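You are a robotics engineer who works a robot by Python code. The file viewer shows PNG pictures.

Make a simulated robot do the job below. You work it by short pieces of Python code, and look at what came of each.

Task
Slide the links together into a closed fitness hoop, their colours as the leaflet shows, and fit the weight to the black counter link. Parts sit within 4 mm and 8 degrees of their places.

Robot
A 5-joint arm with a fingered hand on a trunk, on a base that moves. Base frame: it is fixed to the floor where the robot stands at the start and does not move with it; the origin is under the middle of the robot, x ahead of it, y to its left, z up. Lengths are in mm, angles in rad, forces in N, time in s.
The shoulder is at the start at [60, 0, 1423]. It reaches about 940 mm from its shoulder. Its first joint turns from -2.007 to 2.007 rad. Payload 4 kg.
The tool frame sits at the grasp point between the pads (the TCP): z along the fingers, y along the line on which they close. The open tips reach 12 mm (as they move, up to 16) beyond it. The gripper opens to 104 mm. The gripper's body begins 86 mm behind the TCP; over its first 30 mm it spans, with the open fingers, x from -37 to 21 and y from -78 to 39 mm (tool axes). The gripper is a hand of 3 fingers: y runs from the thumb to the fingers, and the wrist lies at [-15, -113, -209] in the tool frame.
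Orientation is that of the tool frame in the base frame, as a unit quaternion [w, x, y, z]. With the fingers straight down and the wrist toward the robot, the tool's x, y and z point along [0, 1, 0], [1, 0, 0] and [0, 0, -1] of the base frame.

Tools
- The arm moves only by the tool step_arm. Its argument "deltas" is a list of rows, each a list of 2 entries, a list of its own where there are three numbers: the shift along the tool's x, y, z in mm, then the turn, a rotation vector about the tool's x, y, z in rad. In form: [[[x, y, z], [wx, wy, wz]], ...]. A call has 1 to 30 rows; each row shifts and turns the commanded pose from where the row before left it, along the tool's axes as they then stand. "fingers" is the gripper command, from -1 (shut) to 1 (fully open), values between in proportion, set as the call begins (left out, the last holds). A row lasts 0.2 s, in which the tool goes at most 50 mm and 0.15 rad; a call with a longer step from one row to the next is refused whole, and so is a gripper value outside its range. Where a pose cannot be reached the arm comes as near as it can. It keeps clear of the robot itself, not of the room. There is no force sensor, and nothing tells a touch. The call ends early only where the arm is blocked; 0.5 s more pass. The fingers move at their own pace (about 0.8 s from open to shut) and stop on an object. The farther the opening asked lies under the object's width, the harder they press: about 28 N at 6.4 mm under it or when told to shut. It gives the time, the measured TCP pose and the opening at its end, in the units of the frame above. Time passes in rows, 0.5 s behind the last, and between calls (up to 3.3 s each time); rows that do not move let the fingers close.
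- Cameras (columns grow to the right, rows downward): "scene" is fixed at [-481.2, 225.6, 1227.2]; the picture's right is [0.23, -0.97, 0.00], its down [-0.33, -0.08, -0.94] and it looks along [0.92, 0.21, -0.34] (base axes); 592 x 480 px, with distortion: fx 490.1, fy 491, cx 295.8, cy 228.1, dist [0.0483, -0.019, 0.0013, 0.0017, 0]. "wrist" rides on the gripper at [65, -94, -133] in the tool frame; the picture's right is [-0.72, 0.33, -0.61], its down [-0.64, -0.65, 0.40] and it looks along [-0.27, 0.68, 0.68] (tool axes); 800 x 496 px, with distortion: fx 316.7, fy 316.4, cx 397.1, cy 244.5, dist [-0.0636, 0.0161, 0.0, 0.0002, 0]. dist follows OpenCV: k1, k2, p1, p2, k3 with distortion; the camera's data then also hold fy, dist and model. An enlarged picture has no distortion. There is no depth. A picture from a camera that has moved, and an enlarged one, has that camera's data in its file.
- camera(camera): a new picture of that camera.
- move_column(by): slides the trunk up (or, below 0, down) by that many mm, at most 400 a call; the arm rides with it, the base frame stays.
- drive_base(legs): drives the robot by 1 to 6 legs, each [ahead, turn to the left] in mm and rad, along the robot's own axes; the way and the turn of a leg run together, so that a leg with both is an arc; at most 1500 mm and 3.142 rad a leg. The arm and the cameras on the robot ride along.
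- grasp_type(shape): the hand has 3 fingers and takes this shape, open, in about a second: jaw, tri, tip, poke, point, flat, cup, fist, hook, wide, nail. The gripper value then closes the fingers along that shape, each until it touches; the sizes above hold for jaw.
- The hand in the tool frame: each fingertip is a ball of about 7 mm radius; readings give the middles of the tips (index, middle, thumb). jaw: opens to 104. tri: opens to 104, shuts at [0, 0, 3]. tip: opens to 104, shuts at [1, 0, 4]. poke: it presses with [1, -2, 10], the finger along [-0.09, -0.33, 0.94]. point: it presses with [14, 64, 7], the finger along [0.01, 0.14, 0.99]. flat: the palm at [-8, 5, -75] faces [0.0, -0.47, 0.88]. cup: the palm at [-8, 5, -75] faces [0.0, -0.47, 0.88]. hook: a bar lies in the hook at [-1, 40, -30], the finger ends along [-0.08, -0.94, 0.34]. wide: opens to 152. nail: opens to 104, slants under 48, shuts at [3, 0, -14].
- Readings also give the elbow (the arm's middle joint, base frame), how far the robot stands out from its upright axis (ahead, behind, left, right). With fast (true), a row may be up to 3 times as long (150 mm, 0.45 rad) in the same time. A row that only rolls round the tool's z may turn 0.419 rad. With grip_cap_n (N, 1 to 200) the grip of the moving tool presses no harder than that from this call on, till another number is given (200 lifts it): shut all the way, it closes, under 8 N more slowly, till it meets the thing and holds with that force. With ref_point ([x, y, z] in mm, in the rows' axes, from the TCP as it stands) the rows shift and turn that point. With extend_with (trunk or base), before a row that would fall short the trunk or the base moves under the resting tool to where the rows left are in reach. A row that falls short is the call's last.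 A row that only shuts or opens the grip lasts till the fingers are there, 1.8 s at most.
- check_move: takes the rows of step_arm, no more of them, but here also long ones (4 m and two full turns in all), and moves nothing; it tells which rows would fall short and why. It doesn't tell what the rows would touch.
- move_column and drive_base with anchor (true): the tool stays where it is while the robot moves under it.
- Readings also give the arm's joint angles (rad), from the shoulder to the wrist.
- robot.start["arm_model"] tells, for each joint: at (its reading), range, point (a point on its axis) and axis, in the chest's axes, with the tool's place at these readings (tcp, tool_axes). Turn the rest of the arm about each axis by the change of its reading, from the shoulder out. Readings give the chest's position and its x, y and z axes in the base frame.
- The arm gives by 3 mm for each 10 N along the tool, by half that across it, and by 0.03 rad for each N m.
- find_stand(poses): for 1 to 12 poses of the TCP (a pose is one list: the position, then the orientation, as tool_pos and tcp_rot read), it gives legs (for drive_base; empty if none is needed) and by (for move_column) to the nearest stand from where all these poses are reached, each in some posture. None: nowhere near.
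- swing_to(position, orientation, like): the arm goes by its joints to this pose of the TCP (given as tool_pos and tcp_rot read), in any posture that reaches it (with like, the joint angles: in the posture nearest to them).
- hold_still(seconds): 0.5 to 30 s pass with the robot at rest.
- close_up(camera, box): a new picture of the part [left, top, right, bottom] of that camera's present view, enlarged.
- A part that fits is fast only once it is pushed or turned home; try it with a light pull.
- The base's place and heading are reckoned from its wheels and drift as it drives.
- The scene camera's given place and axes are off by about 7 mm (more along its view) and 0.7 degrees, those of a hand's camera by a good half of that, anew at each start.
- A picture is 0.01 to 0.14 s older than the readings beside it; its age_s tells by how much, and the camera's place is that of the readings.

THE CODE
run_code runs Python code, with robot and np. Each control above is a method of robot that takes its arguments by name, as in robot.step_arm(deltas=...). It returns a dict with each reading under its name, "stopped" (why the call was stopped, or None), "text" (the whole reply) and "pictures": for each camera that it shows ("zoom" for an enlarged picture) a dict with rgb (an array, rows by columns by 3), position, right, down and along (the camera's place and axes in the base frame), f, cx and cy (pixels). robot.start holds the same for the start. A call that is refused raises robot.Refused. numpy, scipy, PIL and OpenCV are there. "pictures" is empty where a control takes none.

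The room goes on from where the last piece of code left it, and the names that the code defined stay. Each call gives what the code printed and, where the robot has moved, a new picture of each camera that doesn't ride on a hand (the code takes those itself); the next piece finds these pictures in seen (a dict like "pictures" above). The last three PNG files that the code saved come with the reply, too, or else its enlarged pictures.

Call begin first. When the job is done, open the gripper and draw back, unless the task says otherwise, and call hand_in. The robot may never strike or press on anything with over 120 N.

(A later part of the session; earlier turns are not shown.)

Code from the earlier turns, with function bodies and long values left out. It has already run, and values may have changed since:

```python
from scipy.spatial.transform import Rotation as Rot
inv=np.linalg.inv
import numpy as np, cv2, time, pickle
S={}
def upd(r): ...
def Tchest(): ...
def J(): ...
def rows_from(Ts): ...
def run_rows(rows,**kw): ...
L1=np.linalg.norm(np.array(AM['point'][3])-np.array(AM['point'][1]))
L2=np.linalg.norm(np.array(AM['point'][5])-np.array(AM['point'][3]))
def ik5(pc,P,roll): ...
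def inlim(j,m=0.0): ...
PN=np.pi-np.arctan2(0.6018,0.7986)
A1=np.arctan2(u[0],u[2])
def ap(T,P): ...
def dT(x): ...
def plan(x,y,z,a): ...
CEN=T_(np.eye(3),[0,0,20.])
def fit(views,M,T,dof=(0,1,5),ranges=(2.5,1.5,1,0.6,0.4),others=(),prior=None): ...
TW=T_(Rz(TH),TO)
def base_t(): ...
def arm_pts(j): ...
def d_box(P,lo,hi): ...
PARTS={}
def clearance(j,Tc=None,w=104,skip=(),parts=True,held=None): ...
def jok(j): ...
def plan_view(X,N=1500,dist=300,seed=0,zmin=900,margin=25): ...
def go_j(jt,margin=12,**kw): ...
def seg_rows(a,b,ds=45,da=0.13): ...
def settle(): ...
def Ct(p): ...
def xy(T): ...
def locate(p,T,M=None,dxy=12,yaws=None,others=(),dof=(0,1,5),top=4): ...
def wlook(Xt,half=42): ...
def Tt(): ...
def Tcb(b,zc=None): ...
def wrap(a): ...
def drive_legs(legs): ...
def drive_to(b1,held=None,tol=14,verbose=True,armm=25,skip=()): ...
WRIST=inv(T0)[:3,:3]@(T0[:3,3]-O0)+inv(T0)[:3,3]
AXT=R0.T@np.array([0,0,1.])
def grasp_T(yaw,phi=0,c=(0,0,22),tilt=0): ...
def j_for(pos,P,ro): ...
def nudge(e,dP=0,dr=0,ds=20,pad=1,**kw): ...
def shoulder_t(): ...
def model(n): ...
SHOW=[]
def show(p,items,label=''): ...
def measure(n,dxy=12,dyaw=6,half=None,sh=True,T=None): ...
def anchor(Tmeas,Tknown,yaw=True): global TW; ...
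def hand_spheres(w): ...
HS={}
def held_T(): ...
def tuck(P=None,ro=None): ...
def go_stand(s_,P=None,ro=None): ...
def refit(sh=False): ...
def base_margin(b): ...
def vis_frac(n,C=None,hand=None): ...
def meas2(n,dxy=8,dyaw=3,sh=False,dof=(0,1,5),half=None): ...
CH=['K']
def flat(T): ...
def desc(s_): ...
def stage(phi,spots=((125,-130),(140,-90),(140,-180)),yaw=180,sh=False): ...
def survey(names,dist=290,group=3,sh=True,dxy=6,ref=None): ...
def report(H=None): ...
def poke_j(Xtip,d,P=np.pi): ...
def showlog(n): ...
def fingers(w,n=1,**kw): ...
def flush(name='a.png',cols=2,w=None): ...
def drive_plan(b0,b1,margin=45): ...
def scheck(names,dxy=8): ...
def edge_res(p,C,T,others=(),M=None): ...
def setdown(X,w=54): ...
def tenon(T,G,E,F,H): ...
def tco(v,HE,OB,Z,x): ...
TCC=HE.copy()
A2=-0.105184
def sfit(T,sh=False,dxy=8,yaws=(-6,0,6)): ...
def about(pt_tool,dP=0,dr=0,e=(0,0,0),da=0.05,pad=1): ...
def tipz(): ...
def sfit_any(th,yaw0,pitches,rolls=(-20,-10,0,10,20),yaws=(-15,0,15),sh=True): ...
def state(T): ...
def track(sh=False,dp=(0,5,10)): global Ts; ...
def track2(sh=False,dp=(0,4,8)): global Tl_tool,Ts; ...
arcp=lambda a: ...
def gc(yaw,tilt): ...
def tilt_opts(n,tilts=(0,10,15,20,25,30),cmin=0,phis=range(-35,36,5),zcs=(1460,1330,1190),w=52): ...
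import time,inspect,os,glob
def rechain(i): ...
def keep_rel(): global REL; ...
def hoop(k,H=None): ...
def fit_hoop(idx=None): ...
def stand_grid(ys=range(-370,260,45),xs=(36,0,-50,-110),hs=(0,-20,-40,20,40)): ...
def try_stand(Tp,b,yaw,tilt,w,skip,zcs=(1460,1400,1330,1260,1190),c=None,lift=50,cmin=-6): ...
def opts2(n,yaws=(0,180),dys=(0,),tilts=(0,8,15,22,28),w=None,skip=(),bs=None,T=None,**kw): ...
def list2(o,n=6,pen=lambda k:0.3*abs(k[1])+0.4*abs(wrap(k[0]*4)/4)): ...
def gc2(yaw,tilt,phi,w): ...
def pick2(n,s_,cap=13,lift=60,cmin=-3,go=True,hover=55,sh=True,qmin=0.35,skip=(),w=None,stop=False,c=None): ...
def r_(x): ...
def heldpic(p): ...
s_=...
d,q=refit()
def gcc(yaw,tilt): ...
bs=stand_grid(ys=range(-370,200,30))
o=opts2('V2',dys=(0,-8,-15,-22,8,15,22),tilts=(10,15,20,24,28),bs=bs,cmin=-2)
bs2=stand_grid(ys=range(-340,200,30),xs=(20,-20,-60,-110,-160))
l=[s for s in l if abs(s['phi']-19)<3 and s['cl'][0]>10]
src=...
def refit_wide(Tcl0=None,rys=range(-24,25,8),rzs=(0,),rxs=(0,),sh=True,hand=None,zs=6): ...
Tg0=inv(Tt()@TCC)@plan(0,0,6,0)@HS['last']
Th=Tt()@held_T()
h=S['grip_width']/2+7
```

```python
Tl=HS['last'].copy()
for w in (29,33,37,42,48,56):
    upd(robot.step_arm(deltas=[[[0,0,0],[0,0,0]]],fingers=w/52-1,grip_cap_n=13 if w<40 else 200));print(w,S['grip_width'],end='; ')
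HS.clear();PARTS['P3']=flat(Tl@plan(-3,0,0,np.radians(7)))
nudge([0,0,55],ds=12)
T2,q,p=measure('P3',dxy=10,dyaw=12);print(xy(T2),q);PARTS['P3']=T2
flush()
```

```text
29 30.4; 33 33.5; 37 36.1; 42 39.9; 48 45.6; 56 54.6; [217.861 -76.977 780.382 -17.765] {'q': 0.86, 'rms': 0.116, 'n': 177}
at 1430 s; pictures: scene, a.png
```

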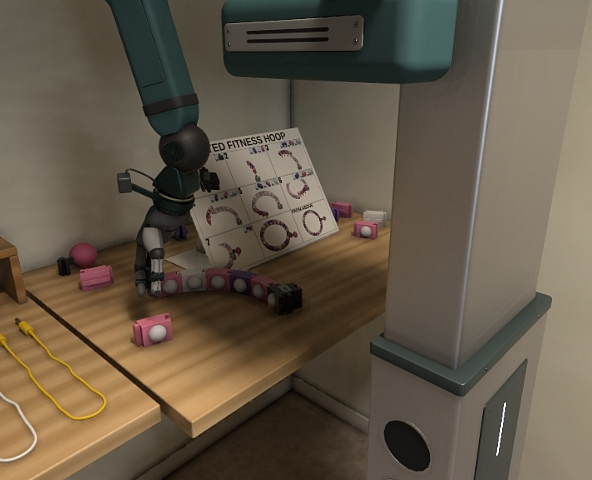

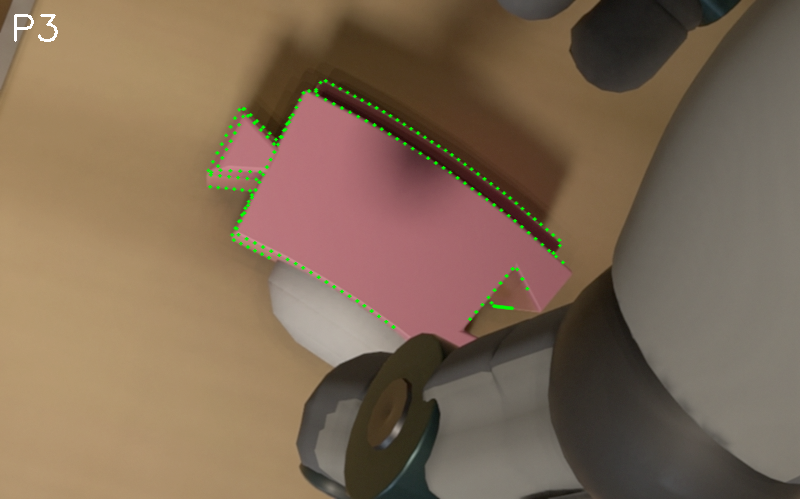

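```python
print([k for k in S.keys()]);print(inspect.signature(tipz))
print(S['text'][:1500] if 'text' in S else '')
```

```text
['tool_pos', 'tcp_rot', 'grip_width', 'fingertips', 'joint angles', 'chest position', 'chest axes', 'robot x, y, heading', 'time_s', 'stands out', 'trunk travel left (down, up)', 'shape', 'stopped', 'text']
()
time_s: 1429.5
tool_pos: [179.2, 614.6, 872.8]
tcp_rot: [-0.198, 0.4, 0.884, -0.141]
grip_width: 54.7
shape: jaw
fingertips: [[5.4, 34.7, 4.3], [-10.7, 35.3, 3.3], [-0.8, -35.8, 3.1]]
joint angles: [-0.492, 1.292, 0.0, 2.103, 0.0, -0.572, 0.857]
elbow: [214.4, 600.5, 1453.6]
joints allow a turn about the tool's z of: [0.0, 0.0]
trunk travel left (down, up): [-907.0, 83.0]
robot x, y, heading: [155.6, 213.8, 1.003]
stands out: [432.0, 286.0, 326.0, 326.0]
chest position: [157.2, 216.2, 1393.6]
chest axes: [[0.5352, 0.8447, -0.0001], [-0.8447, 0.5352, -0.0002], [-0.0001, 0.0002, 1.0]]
at 1430 s; pictures: none, as the robot has not moved
```

```python
src=open('lib19.py').read()
src=src.replace("""    fingers(0,grip_cap_n=cap)
    T3,q,p=measure(n,dxy=6,dyaw=6+3*np.ceil(abs(dy)/6),sh=False,T=T2@plan(0,0,0,np.radians(dy/2)));T3,q=fit([(p,Ct(p))],model(n),T3,dof=range(6))
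    print(' closed',S['grip_width'],'moved',d6(T2,T3).round(1),q['q'])""",
"""    if abs(abs(wrap(yaw))-90)>40 and tilt>12:
        for ws in (47,42):
            if ws<w-2: upd(robot.step_arm(deltas=[[[0,0,0],[0,0,0]]],fingers=ws/52-1,grip_cap_n=cap))
            tz=tips_t()[:,2]-ZT;dz=min(tz[:2].min()-zlow,tz[2]-31)
            if dz>0.6: nudge([0,0,-dz],ds=3)
        print(' tips z',(tips_t()[:,2]-ZT).round(1),S['grip_width'])
    fingers(0,grip_cap_n=cap)
    T3,q,p=measure(n,dxy=6,dyaw=6+3*np.ceil(abs(dy)/6),sh=False,T=T2@plan(0,0,0,np.radians(dy/2)));T3,q=fit([(p,Ct(p))],model(n),T3,dof=range(6))
    print(' closed',S['grip_width'],'moved',d6(T2,T3).round(1),q['q'],'tips',ap(inv(T3),tips_t()).round().tolist())""")
src=src.replace("stop=False,c=None):","stop=False,c=None,zlow=7.6):")
src=src.replace("""        Tcl2,q,p=inhand(n,Tcl,False);HS['Tcl']=Tcl2;sl=d6(Tcl,Tcl2);print(' lifted',S['grip_width'],'slip',sl.round(1),q['q'])
        if q['q']<0.3 or np.abs(sl[3:]).max()>6: show(p,[(model(n),Ct(p)@Tcl2)],n+' slipped');raise RuntimeError('slipped or lost sight of the held part')""",
"""        Tcl2,q,p=inhand(n,HS['Tcl'],False)
        if q['q']<0.7 or np.linalg.norm(d6(HS['Tcl'],Tcl2)[:3])>4: q=refit_wide(rys=range(-16,17,8),rzs=(0,dy/2) if dy else (0,),sh=False);Tcl2=HS['Tcl']
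        HS['Tcl']=Tcl2;sl=d6(Tcl,Tcl2);print(' lifted',S['grip_width'],'slip',sl.round(1),q['q'],'tips',ap(inv(Tt()@held_T()),tips_t()).round().tolist())
        if q['q']<0.4 or np.abs(sl[3:5]).max()>12 or sl[2]<-5: show(p,[(model(n),Ct(p)@Tcl2)],n+' slipped');raise RuntimeError('slipped or lost sight of the held part')""")
src+='''
def tips_t(): return ap(Tt(),np.array(S['fingertips'],float))
def stand_for(n,yaw,tilt,phi,w,tol=3,cmin=10,zcs=(1400,)):
    l=[]
    for b in stand_grid(ys=range(-340,260,30),xs=(20,-20,-60,-110,-160,-220)): l+=try_stand(PARTS[n],b,yaw,tilt,w,(n,),zcs=zcs)
    l=[s for s in l if abs(s['phi']-phi)<tol and s['cl'][0]>cmin];l.sort(key=lambda s:s['cost']);return l[0]
def safe(f,*a,**k):
    import traceback
    try: return f(*a,**k)
    except Exception as e: print('ERR',repr(e),[ (x.name,x.lineno) for x in traceback.extract_tb(e.__traceback__)][-3:]);return 'ERR'
'''
open('lib19.py','w').write(src);exec(src)
s_=stand_for('P3',165,28,-27,56)
safe(pick2,'P3',s_,lift=8)
if HS:
    Th=Tt()@held_T();print(Th[:3,3].round(1),Rot.from_matrix(Th[:3,:3]).as_euler('ZYX',degrees=True).round(1))
    upd(robot.hold_still(seconds=3))
    d,q=refit(sh=True);print(S['grip_width'],d.round(1),q)
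flush()
```

```text
Traceback (most recent call last):
  File "code138", line 33, in <module>
    s_=stand_for('P3',165,28,-27,56)
IndexError: list index out of range
at 1430 s; pictures: none, as the robot has not moved
```

```python
for yaw in (165,180,195):
    l=[]
    for b in stand_grid(ys=range(-340,400,30),xs=(20,-20,-60,-110,-160,-220)): l+=try_stand(PARTS['P3'],b,yaw,28,56,('P3',),zcs=(1400,))
    print(yaw,sorted(set(round(s['phi']) for s in l)))
    if l: print(desc(min(l,key=lambda s:abs(s['phi']+27))))
print(AXT,WRIST)
```

```text
165 [-11, -10, -9, -8, -7, -6, -5, -4, -3, -2, 2, 3, 4, 5, 6, 7, 9, 10, 11, 12, 13, 14, 15, 16, 17, 18, 19, 21, 22, 23, 24, 29, 32, 34, 35]
[ 20. 380.   0.] zc1400 f1 s494 cl108(P5) c21
180 [-24, -22, -21, -20, -18, -17, -16, -15, -14, -13, -12, -11, -10, -9, -8, -7, -6, -5, -4, -3, -2, 2, 3, 4, 5, 6, 7, 8, 9, 10, 11, 13, 14, 16, 17, 18, 19, 20, 21, 22, 24, 25, 28, 29, 30, 32, 35]
[ 20. 380.   0.] zc1400 f1 s540 cl106(P5) c22
195 [-36, -35, -32, -29, -28, -27, -25, -24, -23, -21, -20, -19, -18, -17, -16, -15, -14, -13, -12, -11, -10, -9, -8, -7, -6, -5, -4, -3, 2, 3, 4, 5, 6, 7, 8, 9, 10, 11, 12, 13, 14, 15, 16, 17, 19, 20, 21, 23, 25, 26, 27, 34]
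[-60. 290.   0.] zc1400 f1 s499 cl106(P5) c15
[0.    0.602 0.799] [ -14.91  -113.476 -209.23 ]
at 1430 s; pictures: none, as the robot has not moved
```

```python
l=[]
for b in stand_grid(ys=range(-340,400,30),xs=(20,-20,-60,-110,-160,-220)): l+=try_stand(PARTS['P3'],b,195,28,56,('P3',),zcs=(1400,))
s_=min(l,key=lambda s:abs(s['phi']+27)+s['cost']*0.2)
safe(pick2,'P3',s_,lift=8)
if HS:
    Th=Tt()@held_T();print(Th[:3,3].round(1),Rot.from_matrix(Th[:3,:3]).as_euler('ZYX',degrees=True).round(1))
    upd(robot.hold_still(seconds=3))
    d,q=refit(sh=True);print(S['grip_width'],d.round(1),q)
flush()
```

```text
pick P3 (195, -27, 28) [-60. 290.   0.] zc1400 f1 s499 cl106(P5) c15
base [-58.293 290.181   1.726] asked [-60. 290.   0.] margin 136
 seen off by [-11.5  -2.3  -0.6] 0.86
 phi -29.7 clear (105.65009261911133, 'P2')
 tips z [ 8.1 15.5 38.5] 41.7
 closed 33.9 moved [ 1.8  7.2 -1.7  3.3 -2.4 -0.8] 0.44 tips [[-21.0, -18.0, 13.0], [-30.0, -5.0, 20.0], [15.0, -3.0, 36.0]]
 refit [(0.58, 165), (0.58, 164), (0.57, 164), (0.56, 162)] pos [218.3 -64.6 787.8] ZYX [-15.3   0.9   9. ]
 lifted 31.9 slip [-3.1  1.7 -0.4  5.9  3.7  2.9] 0.58 tips [[-18.0, -19.0, 15.0], [-27.0, -6.0, 19.0], [16.0, -3.0, 37.0]]
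[218.3 -64.6 787.8] [-15.3   0.9   9. ]
31.9 [-0.6  0.6 -1.1  0.3  0.4  0.2] {'q': 0.58, 'rms': 0.117, 'n': 184}
at 1469 s; pictures: scene, a.png
```

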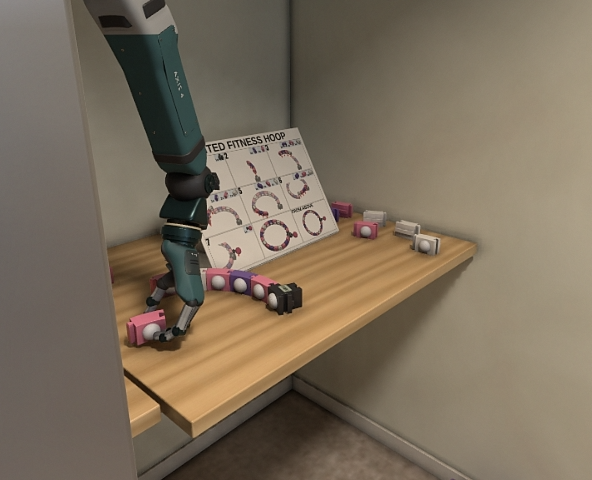

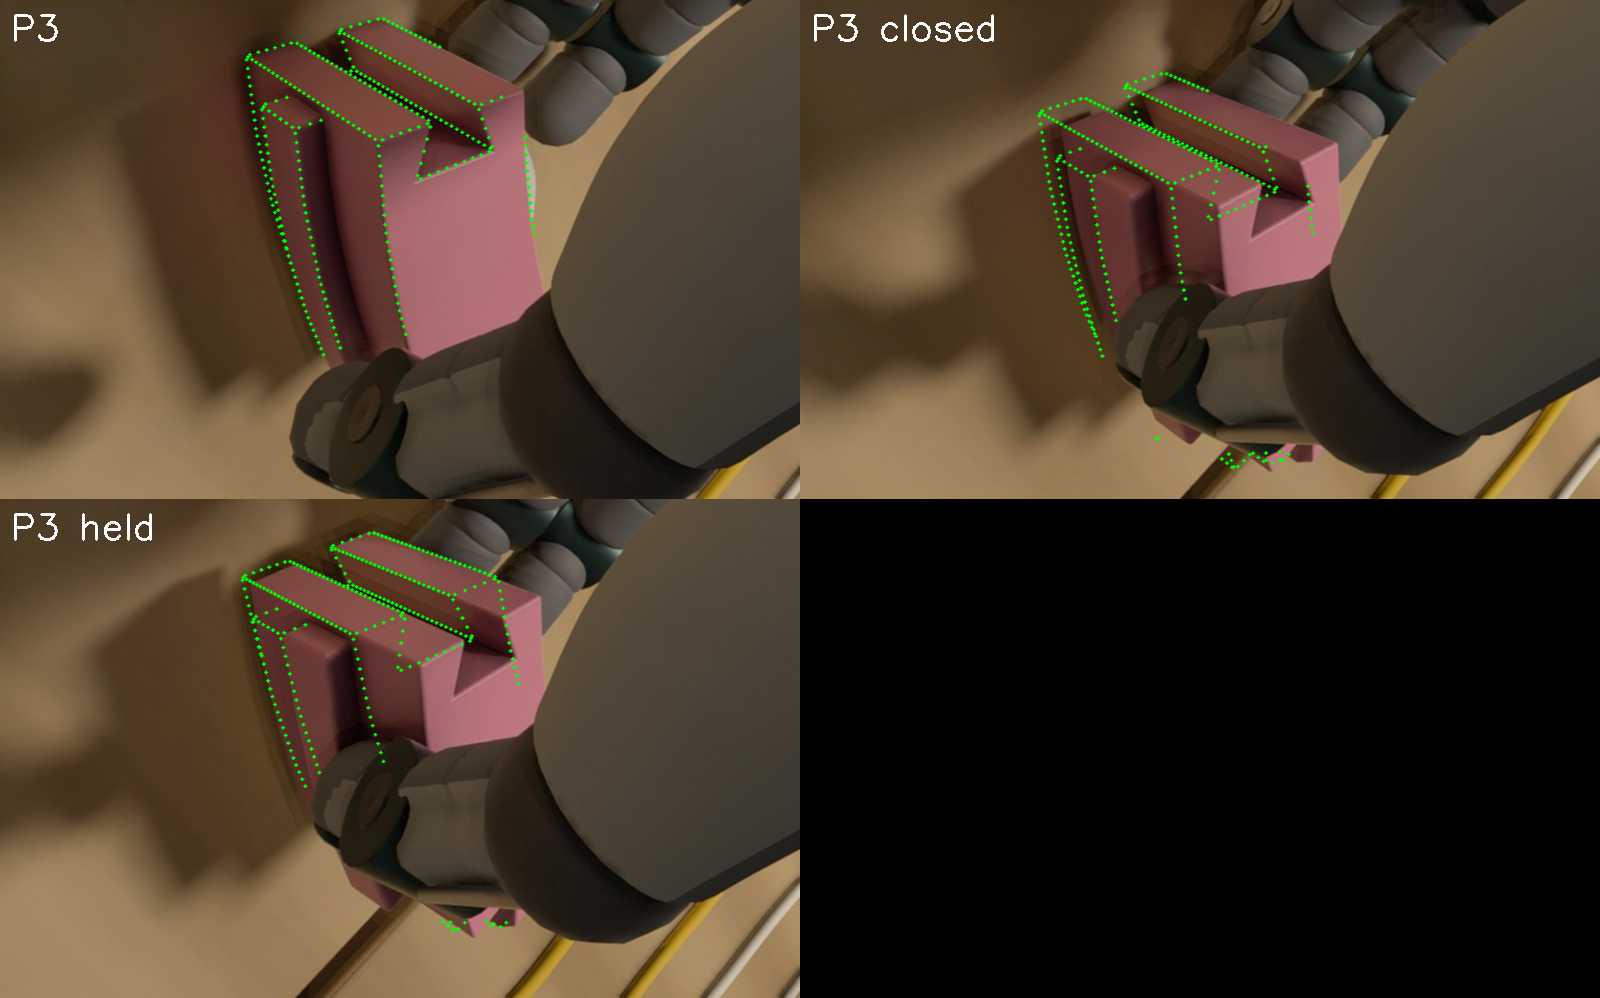

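```python
src='''
def refit_rand(Tcl0=None,N=40,sd=(4,5,5,7,8,7),sh=True,hand=None,seed=0):
    n=HS['n'];Tcl0=HS['Tcl'] if Tcl0 is None else Tcl0;C=Tt()@TCC;rng=np.random.default_rng(seed)
    p=wlook((C@Tcl0)[:3,3]+[0,0,20],50);p['hand']=hand or (39 if 27<S['grip_width']<40 else p['hand']);best=[]
    for k in range(N):
        x=rng.normal(size=6)*sd*(k>0);x[3:]=np.radians(x[3:]);T0c=Tcl0 if k<N*0.6 else max(best,key=lambda z:z[0])[1]
        T,q=fit([(p,np.eye(4))],model(n),T0c@CEN@dT(x*(1 if k<N*0.6 else 0.5))@inv(CEN),dof=range(6),ranges=(5,4,3,2,1.5,1,.6,.4))
        dz=np.linalg.norm((T@CEN)[:3,3]-(Tcl0@CEN)[:3,3])
        best.append((q['q']*np.sqrt(q['n'])*np.exp(-0.5*(max(0,dz-12)/6)**2),T,q))
    best.sort(key=lambda z:-z[0]);T=best[0][1];HS['Tcl']=T;Th=Tt()@held_T()
    if sh: show(p,[(model(n),Ct(p)@T)],n+' refit')
    print(' refit',[(b[2]['q'],b[2]['n']) for b in best[:4]],'pos',Th[:3,3].round(1),'ZYX',Rot.from_matrix(Th[:3,:3]).as_euler('ZYX',degrees=True).round(1),'tips',ap(inv(Th),tips_t()).round().tolist())
    return best[0][2]
'''
open('lib20.py','a').write(src);exec(src)
t0=time.time();refit_rand();print(time.time()-t0,S['grip_width'])
flush()
```

```text
refit [(0.9, 226), (0.9, 225), (0.89, 225), (0.89, 224)] pos [220.3 -68.6 791. ] ZYX [-16.3  -8.4  -0.7] tips [[-19.0, -18.0, 11.0], [-27.0, -6.0, 19.0], [18.0, -6.0, 30.0]]
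4.604077339172363 31.9
at 1469 s; pictures: a.png
```

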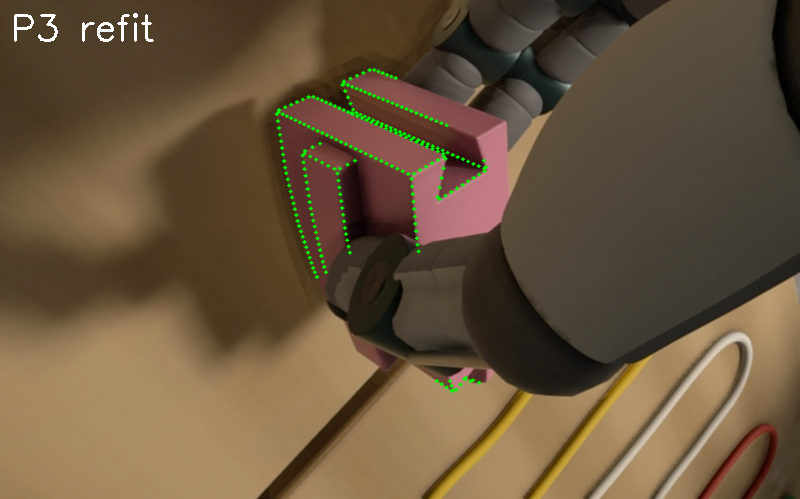

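```python
src=open('lib19.py').read()
src=src.replace("""    print(' closed',S['grip_width'],'moved'""","""    if q['q']<0.65:
        HS.update(n=n,Tcl=inv(Tt()@TCC)@T2);q=refit_rand(sh=False);T3=Ct(p)@HS['Tcl'];HS.clear()
    print(' closed',S['grip_width'],'moved'""")
src=src.replace("q=refit_wide(rys=range(-16,17,8),rzs=(0,dy/2) if dy else (0,),sh=False)","q=refit_rand(sh=False)")
src=src.replace("    dy=wrap(yaw*4)/4\n","    dy=wrap(yaw*4)/4\n    if abs(wrap(yaw))>135 and c[1]==0: c=(c[0],18*np.sin(np.radians(dy)),c[2])\n")
open('lib19.py','w').write(src);exec(src)
print(ap(grasp_T(195,-27,(-3.6,18*np.sin(np.radians(15)),25),28),np.array([[6,26,3.3],[-11,26,4],[0,-27,2.3]])).round(1))
nudge([0,0,50],ds=15)
d,q=refit();print(S['grip_width'],d.round(1),q)
safe(stage,-18,spots=((235,-100),(225,-80)),sh=True)
flush()
```

```text
[[-22.6  -7.2   9.9]
 [-29.8   6.9  16.1]
 [ 19.7   9.2  37.9]]
31.4 [-0.   0.3 -0.2 -0.1 -0.2  0.2] {'q': 0.9, 'rms': 0.106, 'n': 260}
stage at [225. -80. -20.] [-49. 210.   0.] zc1400 f1 s470 cl79(P2) c3 [-97. 149.   0.] zc1400 f1 s470 cl76(P5) c3
place stand [-49. 210.   0.] zc 1400 flip 1 s 470 clear (79.43616841092073, 'P2')
base [-52.626 211.547   0.109] asked [-48.555 210.401   0.   ] margin 107
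 no anchor
 yaw off by 1.3
 released P3 [224.5 -78.  -18.5] shift [-0.   2.2  2.2] 0.81
at 1492 s; pictures: scene, a.png
```

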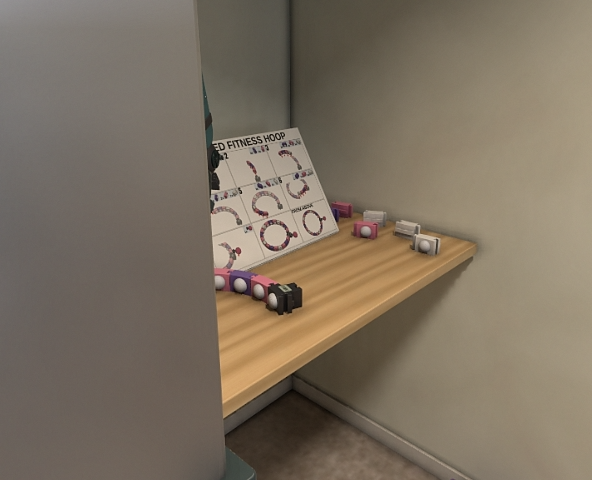

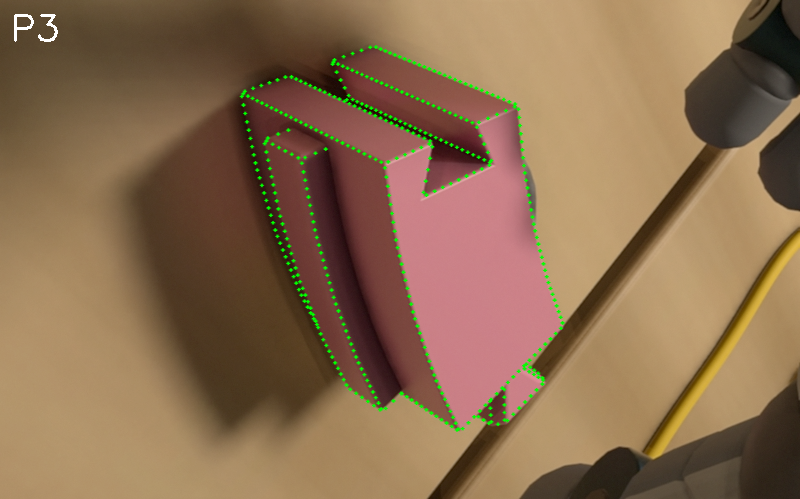

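```python
bs=stand_grid(ys=(-355,-340,-325),xs=(20,0,-25,-50,-75))
o=opts2('V2',yaws=(180,),dys=(-15,-18,-21),tilts=(25,28),bs=bs,cmin=5,w=56);list2(o,6)
s_=o[162,28]
fingers(56);go_stand(s_,s_['P'],s_['ro'])
oo=survey(['K','P1','V1'],ref=['K','P1'],sh=False,dxy=8)
print(base_t(),scheck(['W4','W3','P10']))
fingers(56)
flush()
```

```text
(159, 28) phi -26 [ -50. -340.    0.] zc1400 f0 s529 cl22(leaf) c11 j3 1.01
    (162, 28) phi -29 [  20. -355.    0.] zc1400 f0 s447 cl19(leaf) c13 j3 1.39
    (165, 28) phi -28 [ -75. -355.  -40.] zc1330 f0 s558 cl8(leaf) c35 j3 1.08
    (159, 25) phi -30 [ -25. -355.  -20.] zc1400 f0 s490 cl7(leaf) c33 j3 1.19
base [  17.649 -354.338    0.096] asked [  20. -355.    0.] margin 37
 no anchor on P1 [ 8.6  7.8 -2. ] 0.45
 no anchor on K [ 1.4 -3.8 -3.2] 0.13
 no anchor
poor fit K {'q': 0.13, 'rms': 0.132, 'n': 66}
poor fit P1 {'q': 0.46, 'rms': 0.131, 'n': 135}
poor fit V1 {'q': 0.49, 'rms': 0.084, 'n': 126}
  scene W4 [7.  3.7 0. ] 0.0
  scene W3 [-8.2 -8.4  3.6] 0.02
  scene P10 [0.9 8.2 0. ] 0.0
[  16.604 -353.82     0.042] {'W4': (array([[   0.064,    0.998,    0.   ,   91.152],
       [  -0.998,    0.064,    0.   , -730.446],
       [   0.   ,    0.   ,    1.   ,  780.382],
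       [   0.   ,    0.   ,    0.   ,    1.   ]]), 0.0), 'W3': (array([[  -0.097,   -0.995,    0.   ,  166.854],
       [   0.995,   -0.097,    0.   , -798.876],
       [   0.   ,    0.   ,    1.   ,  780.382],
       [   0.   ,    0.   ,    0.   ,    1.   ]]), 0.02), 'P10': (array([[   0.386,    0.923,    0.   ,  251.467],
       [  -0.923,    0.386,    0.   , -711.289],
       [   0.   ,    0.   ,    1.   ,  780.382],
       [   0.   ,    0.   ,    0.   ,    1.   ]]), 0.0)}
at 1524 s; pictures: scene, a.png
```

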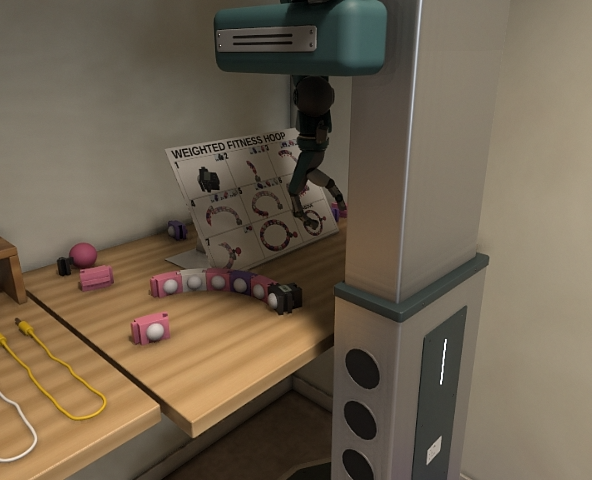

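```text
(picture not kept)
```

```python
for n in ['K','P1','V1']:
    T=PARTS[n];p=wlook(T[:3,3]+[0,0,20],65)
    T2,q=locate(p,T,model(n),dxy=26,yaws=np.radians([-3,0,3]),others=[],top=3);print(n,(xy(T2)-xy(T)).round(1),q)
    show(p,[(model(n),T2),(model(n),T)],n)
print(scheck(['K','P1','V1','P3']) and '')
flush()
```

```text
K [16.1  7.1  0.   0.7] {'q': 0.54, 'rms': 0.132, 'n': 262}
P1 [15.9  7.7  0.   0.5] {'q': 0.56, 'rms': 0.128, 'n': 241}
V1 [15.9  8.1  0.   0.5] {'q': 0.59, 'rms': 0.122, 'n': 232}
  scene K [ 2.7 -0.1 -0.2] 0.7
  scene P1 [ 1.5 -0.2 -0.3] 0.81
  scene V1 [ 1.1 -0.6  1.5] 0.67
  scene P3 [ 2.7  0.2 -0.1] 0.83
at 1524 s; pictures: a.png
```

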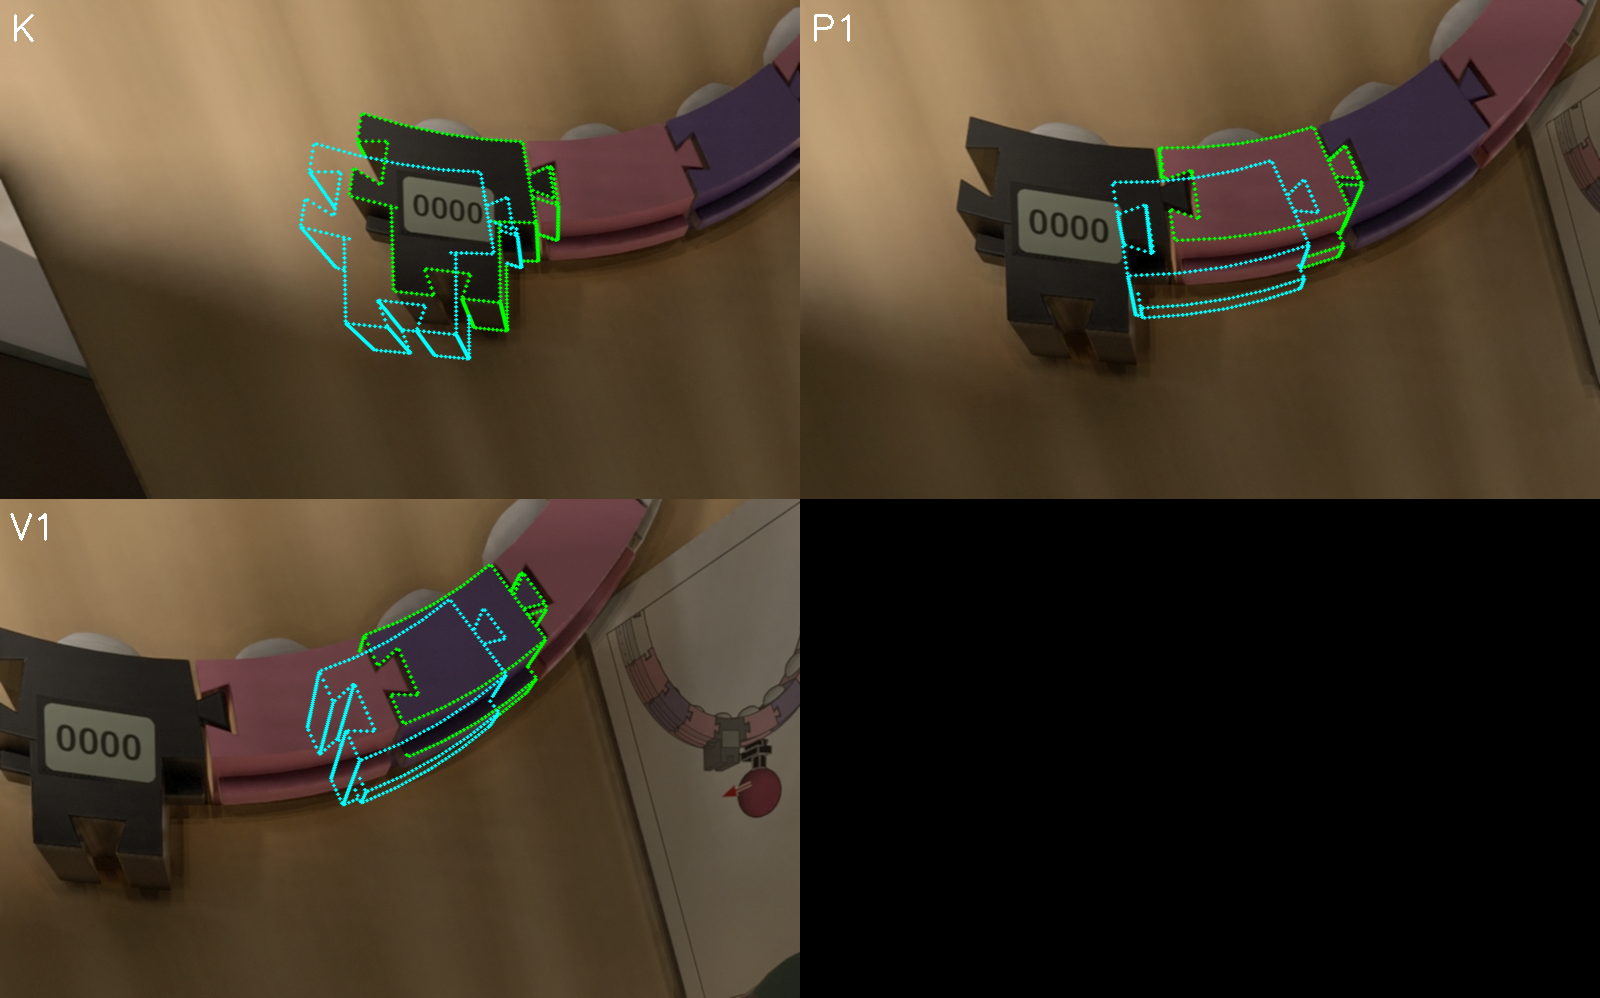

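```python
src='''
def reanchor(names=None,dxy=10):
    C=Tt()@TCC;c=[]
    for n in (names or PARTS):
        if n=='WT': continue
        f=vis_frac(n,C);d=np.linalg.norm(PARTS[n][:3,3]-C[:3,3])
        if f>0.6 and d<560: c.append((d/f**2,n))
    for r in (dxy,24):
        for _,n in sorted(c)[:3]:
            T2,q,p=meas2(n,dxy=r);e=xy(T2)-xy(PARTS[n]);e[3]=wrap(e[3])
            if q['q']>0.52 and abs(e[3])<2.0:
                print(' anchored on',n,e[[0,1,3]].round(1),q['q']);anchor(T2,PARTS[n]);return True
            print(' no anchor on',n,e[[0,1,3]].round(1),q['q'])
    print(' no anchor');return False
def fixpos(names=None):
    """look at a known link from above and re-anchor"""
    if reanchor(names): return True
    Sh=shoulder_t()[:2]
    for n in sorted(names or CH,key=lambda n:abs(np.linalg.norm(PARTS[n][:2,3]-Sh)-250))[:3]:
        v=plan_view(PARTS[n][:2,3],margin=35,N=1500,dist=300)
        if v is None: continue
        go_j(v[0],margin=25);settle()
        if reanchor([n]) or reanchor(): return True
    raise RuntimeError('no anchor')
def arrive(s_,w=None):
    """drive to a stand with an empty hand; the last bit after a new anchor"""
    fingers(w or s_['w']);b=s_['b'];far=np.hypot(*(b-base_t())[:2])>200;s1=dict(s_);s1['zc']=max(s_['zc'],1400)
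    u=np.array([np.cos(np.radians(b[2])),np.sin(np.radians(b[2])),0])
    if far and base_margin(b)<45: s1['b']=b-30*u
    go_stand(s1,s_['P'],s_['ro']);fixpos()
    d=b-base_t()
    if abs(d[0]*u[1]-d[1]*u[0])>9 or abs(d[2])>2: tuck(s_['P'],s_['ro']);drive_to(b,armm=15);fixpos()
    elif abs(d@u)>4:
        if clearance(J(),Tcb(b),w=S['grip_width'])[0]<20: tuck(s_['P'],s_['ro'])
        drive_legs([[d@u,0]]);print('base',base_t())
    s1=dict(s_);s1['b']=base_t();go_stand(s1,s_['P'],s_['ro'])
'''
open('lib21.py','w').write(src);exec(src)
reanchor(['V1','P1']);print(base_t())
l=[]
for yaw in (159,162,165): 
    for s in try_stand(PARTS['V2'],base_t(),yaw,28,56,('V2',),zcs=(1400,)): print(yaw,round(s['phi']),desc(s));l.append(s)
s_=l[1]
c=gc2(s_['yaw'],28,s_['phi'],56);T=PARTS['V2']@grasp_T(s_['yaw'],s_['phi'],c,28)
fingers(56)
safe(go_j,j_for(T[:3,3]+[0,0,90],s_['P'],s_['ro']),margin=20);settle()
print(Tt()[:3,3],clearance(J(),w=56))
for n in ('V2','P6'):
    T2,q,p=measure(n,dxy=14);print(n,(xy(T2)-xy(PARTS[n])).round(1),q)
SHOW.append(robot.camera(camera='wrist')['pictures']['wrist']['rgb'][:,:,:]);SHOW[-1]=cv2.resize(SHOW[-1],(800,499))
flush()
```

```text
no anchor on P1 [ 6.3  7.8 -2.8] 0.45
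 no anchor on V1 [ 6.8  5.2 -2.9] 0.46
 anchored on P1 [15.8  7.6  0.5] 0.65
[   0.359 -359.847   -0.433]
159 -23 [   0. -360.   -0.] zc1400 f0 s489 cl26(leaf) c3
162 -28 [   0. -360.   -0.] zc1400 f0 s471 cl20(leaf) c3
ERR RuntimeError('no clear path') [('safe', 69), ('go_j', 104)]
[ 172.866 -464.939  918.194] (107.98162796773386, 'table')
V2 [12.8  2.   0.   1.3] {'q': 0.17, 'rms': 0.119, 'n': 83}
P6 [-17.4  -5.7   0.    0.9] {'q': 0.04, 'rms': 0.138, 'n': 10}
at 1524 s; pictures: scene, a.png
```

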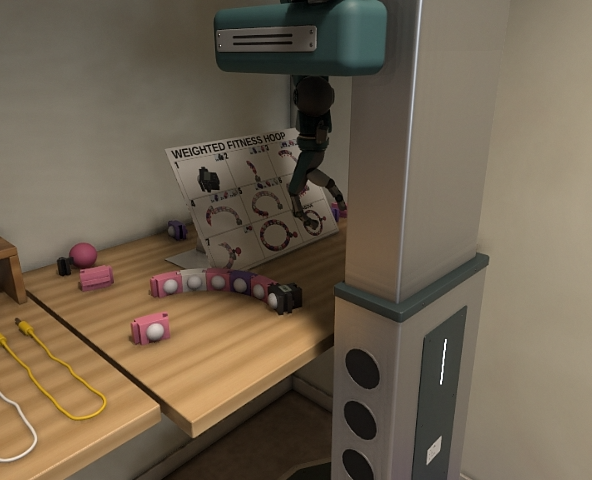

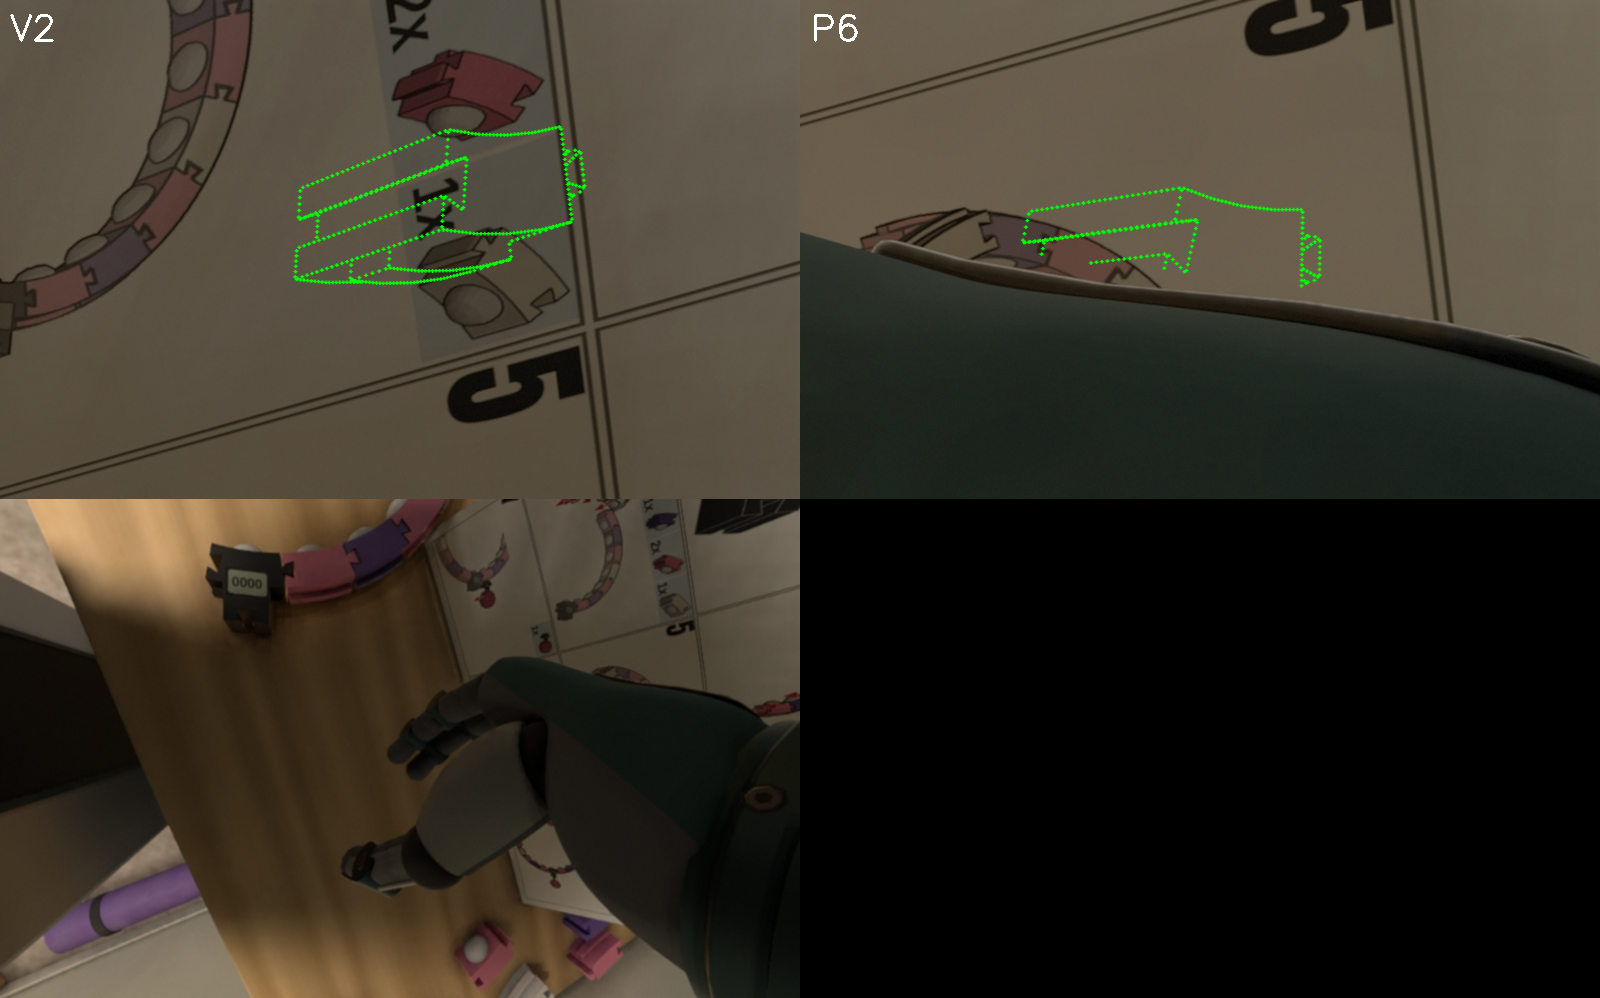

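```python
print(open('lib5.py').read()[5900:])
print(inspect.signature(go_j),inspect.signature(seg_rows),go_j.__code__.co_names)
print(L1,L2,A1,A2,PN)
import timeit
j=J();print(timeit.timeit(lambda:clearance(j),number=100)*10,'ms');print(timeit.timeit(lambda:ik5([300,0,-400],3.,0.),number=100)*10,'ms')
print(robot.start['arm_model'])
```

```text
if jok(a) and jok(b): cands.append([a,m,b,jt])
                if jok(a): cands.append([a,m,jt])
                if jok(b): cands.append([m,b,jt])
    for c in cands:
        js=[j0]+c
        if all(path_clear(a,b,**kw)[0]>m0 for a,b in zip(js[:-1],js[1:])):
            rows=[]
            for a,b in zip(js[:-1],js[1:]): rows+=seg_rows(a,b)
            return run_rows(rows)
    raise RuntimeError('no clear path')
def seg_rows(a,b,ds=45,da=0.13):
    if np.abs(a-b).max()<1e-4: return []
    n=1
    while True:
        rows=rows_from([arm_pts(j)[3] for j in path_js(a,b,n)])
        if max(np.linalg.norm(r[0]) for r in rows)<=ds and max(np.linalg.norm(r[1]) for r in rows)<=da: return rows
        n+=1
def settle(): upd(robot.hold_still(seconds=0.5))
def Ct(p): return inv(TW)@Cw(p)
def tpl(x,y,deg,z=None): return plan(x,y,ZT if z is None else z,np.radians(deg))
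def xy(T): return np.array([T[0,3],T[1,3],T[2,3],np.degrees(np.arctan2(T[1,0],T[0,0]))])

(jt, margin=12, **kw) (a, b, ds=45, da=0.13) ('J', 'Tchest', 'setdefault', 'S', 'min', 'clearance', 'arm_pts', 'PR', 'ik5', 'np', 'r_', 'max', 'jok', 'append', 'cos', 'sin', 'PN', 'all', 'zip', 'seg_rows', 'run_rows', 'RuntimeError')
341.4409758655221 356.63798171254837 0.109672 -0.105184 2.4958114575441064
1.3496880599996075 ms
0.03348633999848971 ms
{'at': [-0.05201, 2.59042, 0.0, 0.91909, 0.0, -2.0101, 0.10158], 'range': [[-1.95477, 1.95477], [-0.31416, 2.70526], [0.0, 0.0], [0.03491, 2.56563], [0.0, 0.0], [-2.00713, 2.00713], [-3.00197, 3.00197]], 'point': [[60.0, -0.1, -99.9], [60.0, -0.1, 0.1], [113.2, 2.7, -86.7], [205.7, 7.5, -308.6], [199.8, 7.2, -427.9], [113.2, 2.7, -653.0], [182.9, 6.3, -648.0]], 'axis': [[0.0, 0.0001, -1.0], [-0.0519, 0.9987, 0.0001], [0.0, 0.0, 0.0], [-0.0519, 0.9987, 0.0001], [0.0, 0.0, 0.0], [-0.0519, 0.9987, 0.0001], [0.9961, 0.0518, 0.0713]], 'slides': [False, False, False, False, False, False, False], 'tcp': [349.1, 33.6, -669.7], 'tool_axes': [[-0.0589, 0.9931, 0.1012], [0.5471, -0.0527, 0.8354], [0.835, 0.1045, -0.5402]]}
at 1524 s; pictures: none, as the robot has not moved
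```

```python
src='''
JW=np.array([500,600,0,450,0,230,70.])
def self_ok(j,w=60):
    Sh,El,Wr,T=arm_pts(j);hs=hand_spheres(w);P=ap(T,hs[:,:3]);r=hs[:,3]
    if (d_box(P,[-260,-150,-1400],[-35,150,100])-r).min()<35: return False
    if (d_box(P,[-100,-150,-110],[130,150,150])-r).min()<40: return False
    return j[3]<2.52 and abs(j[5])<1.96 and np.hypot(Wr[0]-60,Wr[1])>40 and (Wr[0]-60)*np.cos(j[0])-Wr[1]*np.sin(j[0])>0
def rrt(jt,j0=None,margin=22,N=2500,seed=0,Tc=None,**kw):
    j0=J() if j0 is None else j0;kw.setdefault('w',S['grip_width']);rng=np.random.default_rng(seed);Tc=inv(TW)@Tchest() if Tc is None else Tc
    ends_=[(j,min(margin,clearance(j,Tc,**kw)[0]-1.5)) for j in (j0,jt)]
    def ok(j):
        if not jok(j): return False
        ds=[np.linalg.norm((j-e)*JW) for e,m in ends_]
        if min(ds)>40 and not self_ok(j): return False
        return clearance(j,Tc,**kw)[0]>min([margin]+[m+0.06*d for d,(e,m) in zip(ds,ends_)])
    def edge(a,b):
        n=int(np.linalg.norm((b-a)*JW)/14)+1
        return all(ok(a+(b-a)*s) for s in rng.permutation(np.arange(1,n+1)/n))
    def sample():
        for _ in range(200):
            az=rng.uniform(min(-j0[0],-jt[0])-0.6,max(-j0[0],-jt[0])+0.6);rho=rng.uniform(120,680);P=rng.uniform(1.5,3.7)
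            ro=rng.uniform(min(j0[6],jt[6])-0.8,max(j0[6],jt[6])+0.8)
            j=ik5([60+rho*np.cos(az),rho*np.sin(az),rng.uniform(830,1260)-Tc[2,3]],P,ro)
            if jok(j): return j
    path=None
    if edge(j0,jt): return [j0,jt]
    Ta=[[j0],[-1]];Tb=[[jt],[-1]];sw=False
    def ext(T,j,mx):
        i=int(np.argmin(np.linalg.norm((np.array(T[0])-j)*JW,axis=1)));got=False
        for _ in range(mx):
            a=T[0][i];d=np.linalg.norm((j-a)*JW);b=j if d<70 else a+(j-a)*70/d
            if not edge(a,b): return (i if got else None),False
            T[0].append(b);T[1].append(i);i=len(T[0])-1;got=True
            if d<70: return i,True
        return i,False
    for it in range(N):
        i,_=ext(Ta,sample(),3)
        if i is not None:
            k,hit=ext(Tb,Ta[0][i],99)
            if hit:
                def tr(T,i):
                    o=[]
                    while i>=0: o.append(T[0][i]);i=T[1][i]
                    return o
                path=tr(Ta,i)[::-1]+tr(Tb,k)[1:];path=path[::-1] if sw else path;break
        Ta,Tb=Tb,Ta;sw=not sw
    if path is None: return None
    for it in range(60):
        if len(path)<3: break
        a=rng.integers(0,len(path)-2);b=rng.integers(a+2,len(path))
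        if edge(path[a],path[b]): path=path[:a+1]+path[b:]
    return path
def jrows(a,b,ds=28,da=0.1):
    n=1
    while True:
        rows=rows_from([arm_pts(a+(b-a)*s)[3] for s in np.linspace(0,1,n+1)])
        if max(np.linalg.norm(r[0]) for r in rows)<=ds and max(np.linalg.norm(r[1]) for r in rows)<=da: return rows
        n+=1
def follow(path):
    for b in path[1:]:
        a=J()
        if np.abs(a-b).max()<1e-3: continue
        r=run_rows(jrows(a,b))
        e=np.abs(J()-b).max()
        if r['stopped'] or e>0.06: print(r['text'][:600]);raise RuntimeError('path not followed %.3f'%e)
if '_go_j' not in globals(): _go_j=go_j
def go_j(jt,margin=12,**kw):
    if jt is None or not inlim(jt): raise RuntimeError('goal out of reach')
    behind=max(Tt()[0,3],(inv(TW)@Tchest()@arm_pts(jt)[3])[0,3])>400
    far=np.linalg.norm((jt-J())*JW)>250
    try: return _go_j(jt,margin=max(margin,20) if behind and far else margin,**kw)
    except RuntimeError as e:
        if 'no clear path' not in str(e): raise
    for m in (24,16):
        path=rrt(jt,margin=m,**kw)
        if path: return follow(path)
    raise RuntimeError('no clear path')
'''
open('lib22.py','w').write(src);exec(src)
jt=j_for(T[:3,3]+[0,0,90],s_['P'],s_['ro']);print(jt,clearance(jt,w=56),J(),self_ok(J()))
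for dz in (0,30,55,90,130): print(dz,clearance(j_for(T[:3,3]+[0,0,dz],s_['P'],s_['ro']),w=56,skip=('V2','table')))
t0=time.time();path=rrt(jt,margin=24);print(time.time()-t0)
if path:
    for a,b in zip(path[:-1],path[1:]): print(b.round(2),(inv(TW)@Tchest()@arm_pts(b)[3])[:3,3].round(),min(clearance(a+(b-a)*s,w=56) for s in np.linspace(0,1,30)))
```

```text
[-0.035  1.289  0.     1.569  0.    -0.153 -1.344] (-0.5386254850949825, 'leaf') [ 0.574  1.227  0.     2.485  0.    -0.6   -1.141] True
0 (21.77570941352277, 'leaf')
30 (29.22026784400896, 'leaf')
55 (16.82072895688225, 'leaf')
90 (-0.5386254850949825, 'leaf')
130 (7.642921661233448, 'leaf')
1.045233964920044
[ 0.43  0.74  0.    1.72  0.    1.06 -1.27] [ 411. -555. 1159.] (32.74668205153688, 'leaf')
[-0.12  1.16  0.    1.48  0.    0.29 -1.53] [ 623. -330.  967.] (28.87624311773955, 'leaf')
[-0.03  1.29  0.    1.57  0.   -0.15 -1.34] [ 612. -376.  901.] (-0.6829336242526054, 'leaf')
at 1524 s; pictures: none, as the robot has not moved
```

```python
js=path[2]
safe(follow,path[:3]);settle()
print(Tt()[:3,3],clearance(J(),w=56))
for n in ('V2','P6'):
    if vis_frac(n)>0.3:
        T2,q,p=measure(n,dxy=14);print(n,(xy(T2)-xy(PARTS[n])).round(1),q)
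def raw(): SHOW.append(cv2.resize(robot.camera(camera='wrist')['pictures']['wrist']['rgb'],(800,499)))
raw()
flush()
```

```text
[ 621.004 -328.115  964.489] (36.03415233048008, 'back')
V2 [-4.7  4.1  0.   0.5] {'q': 0.79, 'rms': 0.113, 'n': 314}
P6 [-2.6  3.7  0.   0.4] {'q': 0.84, 'rms': 0.098, 'n': 321}
at 1533 s; pictures: scene, a.png
```

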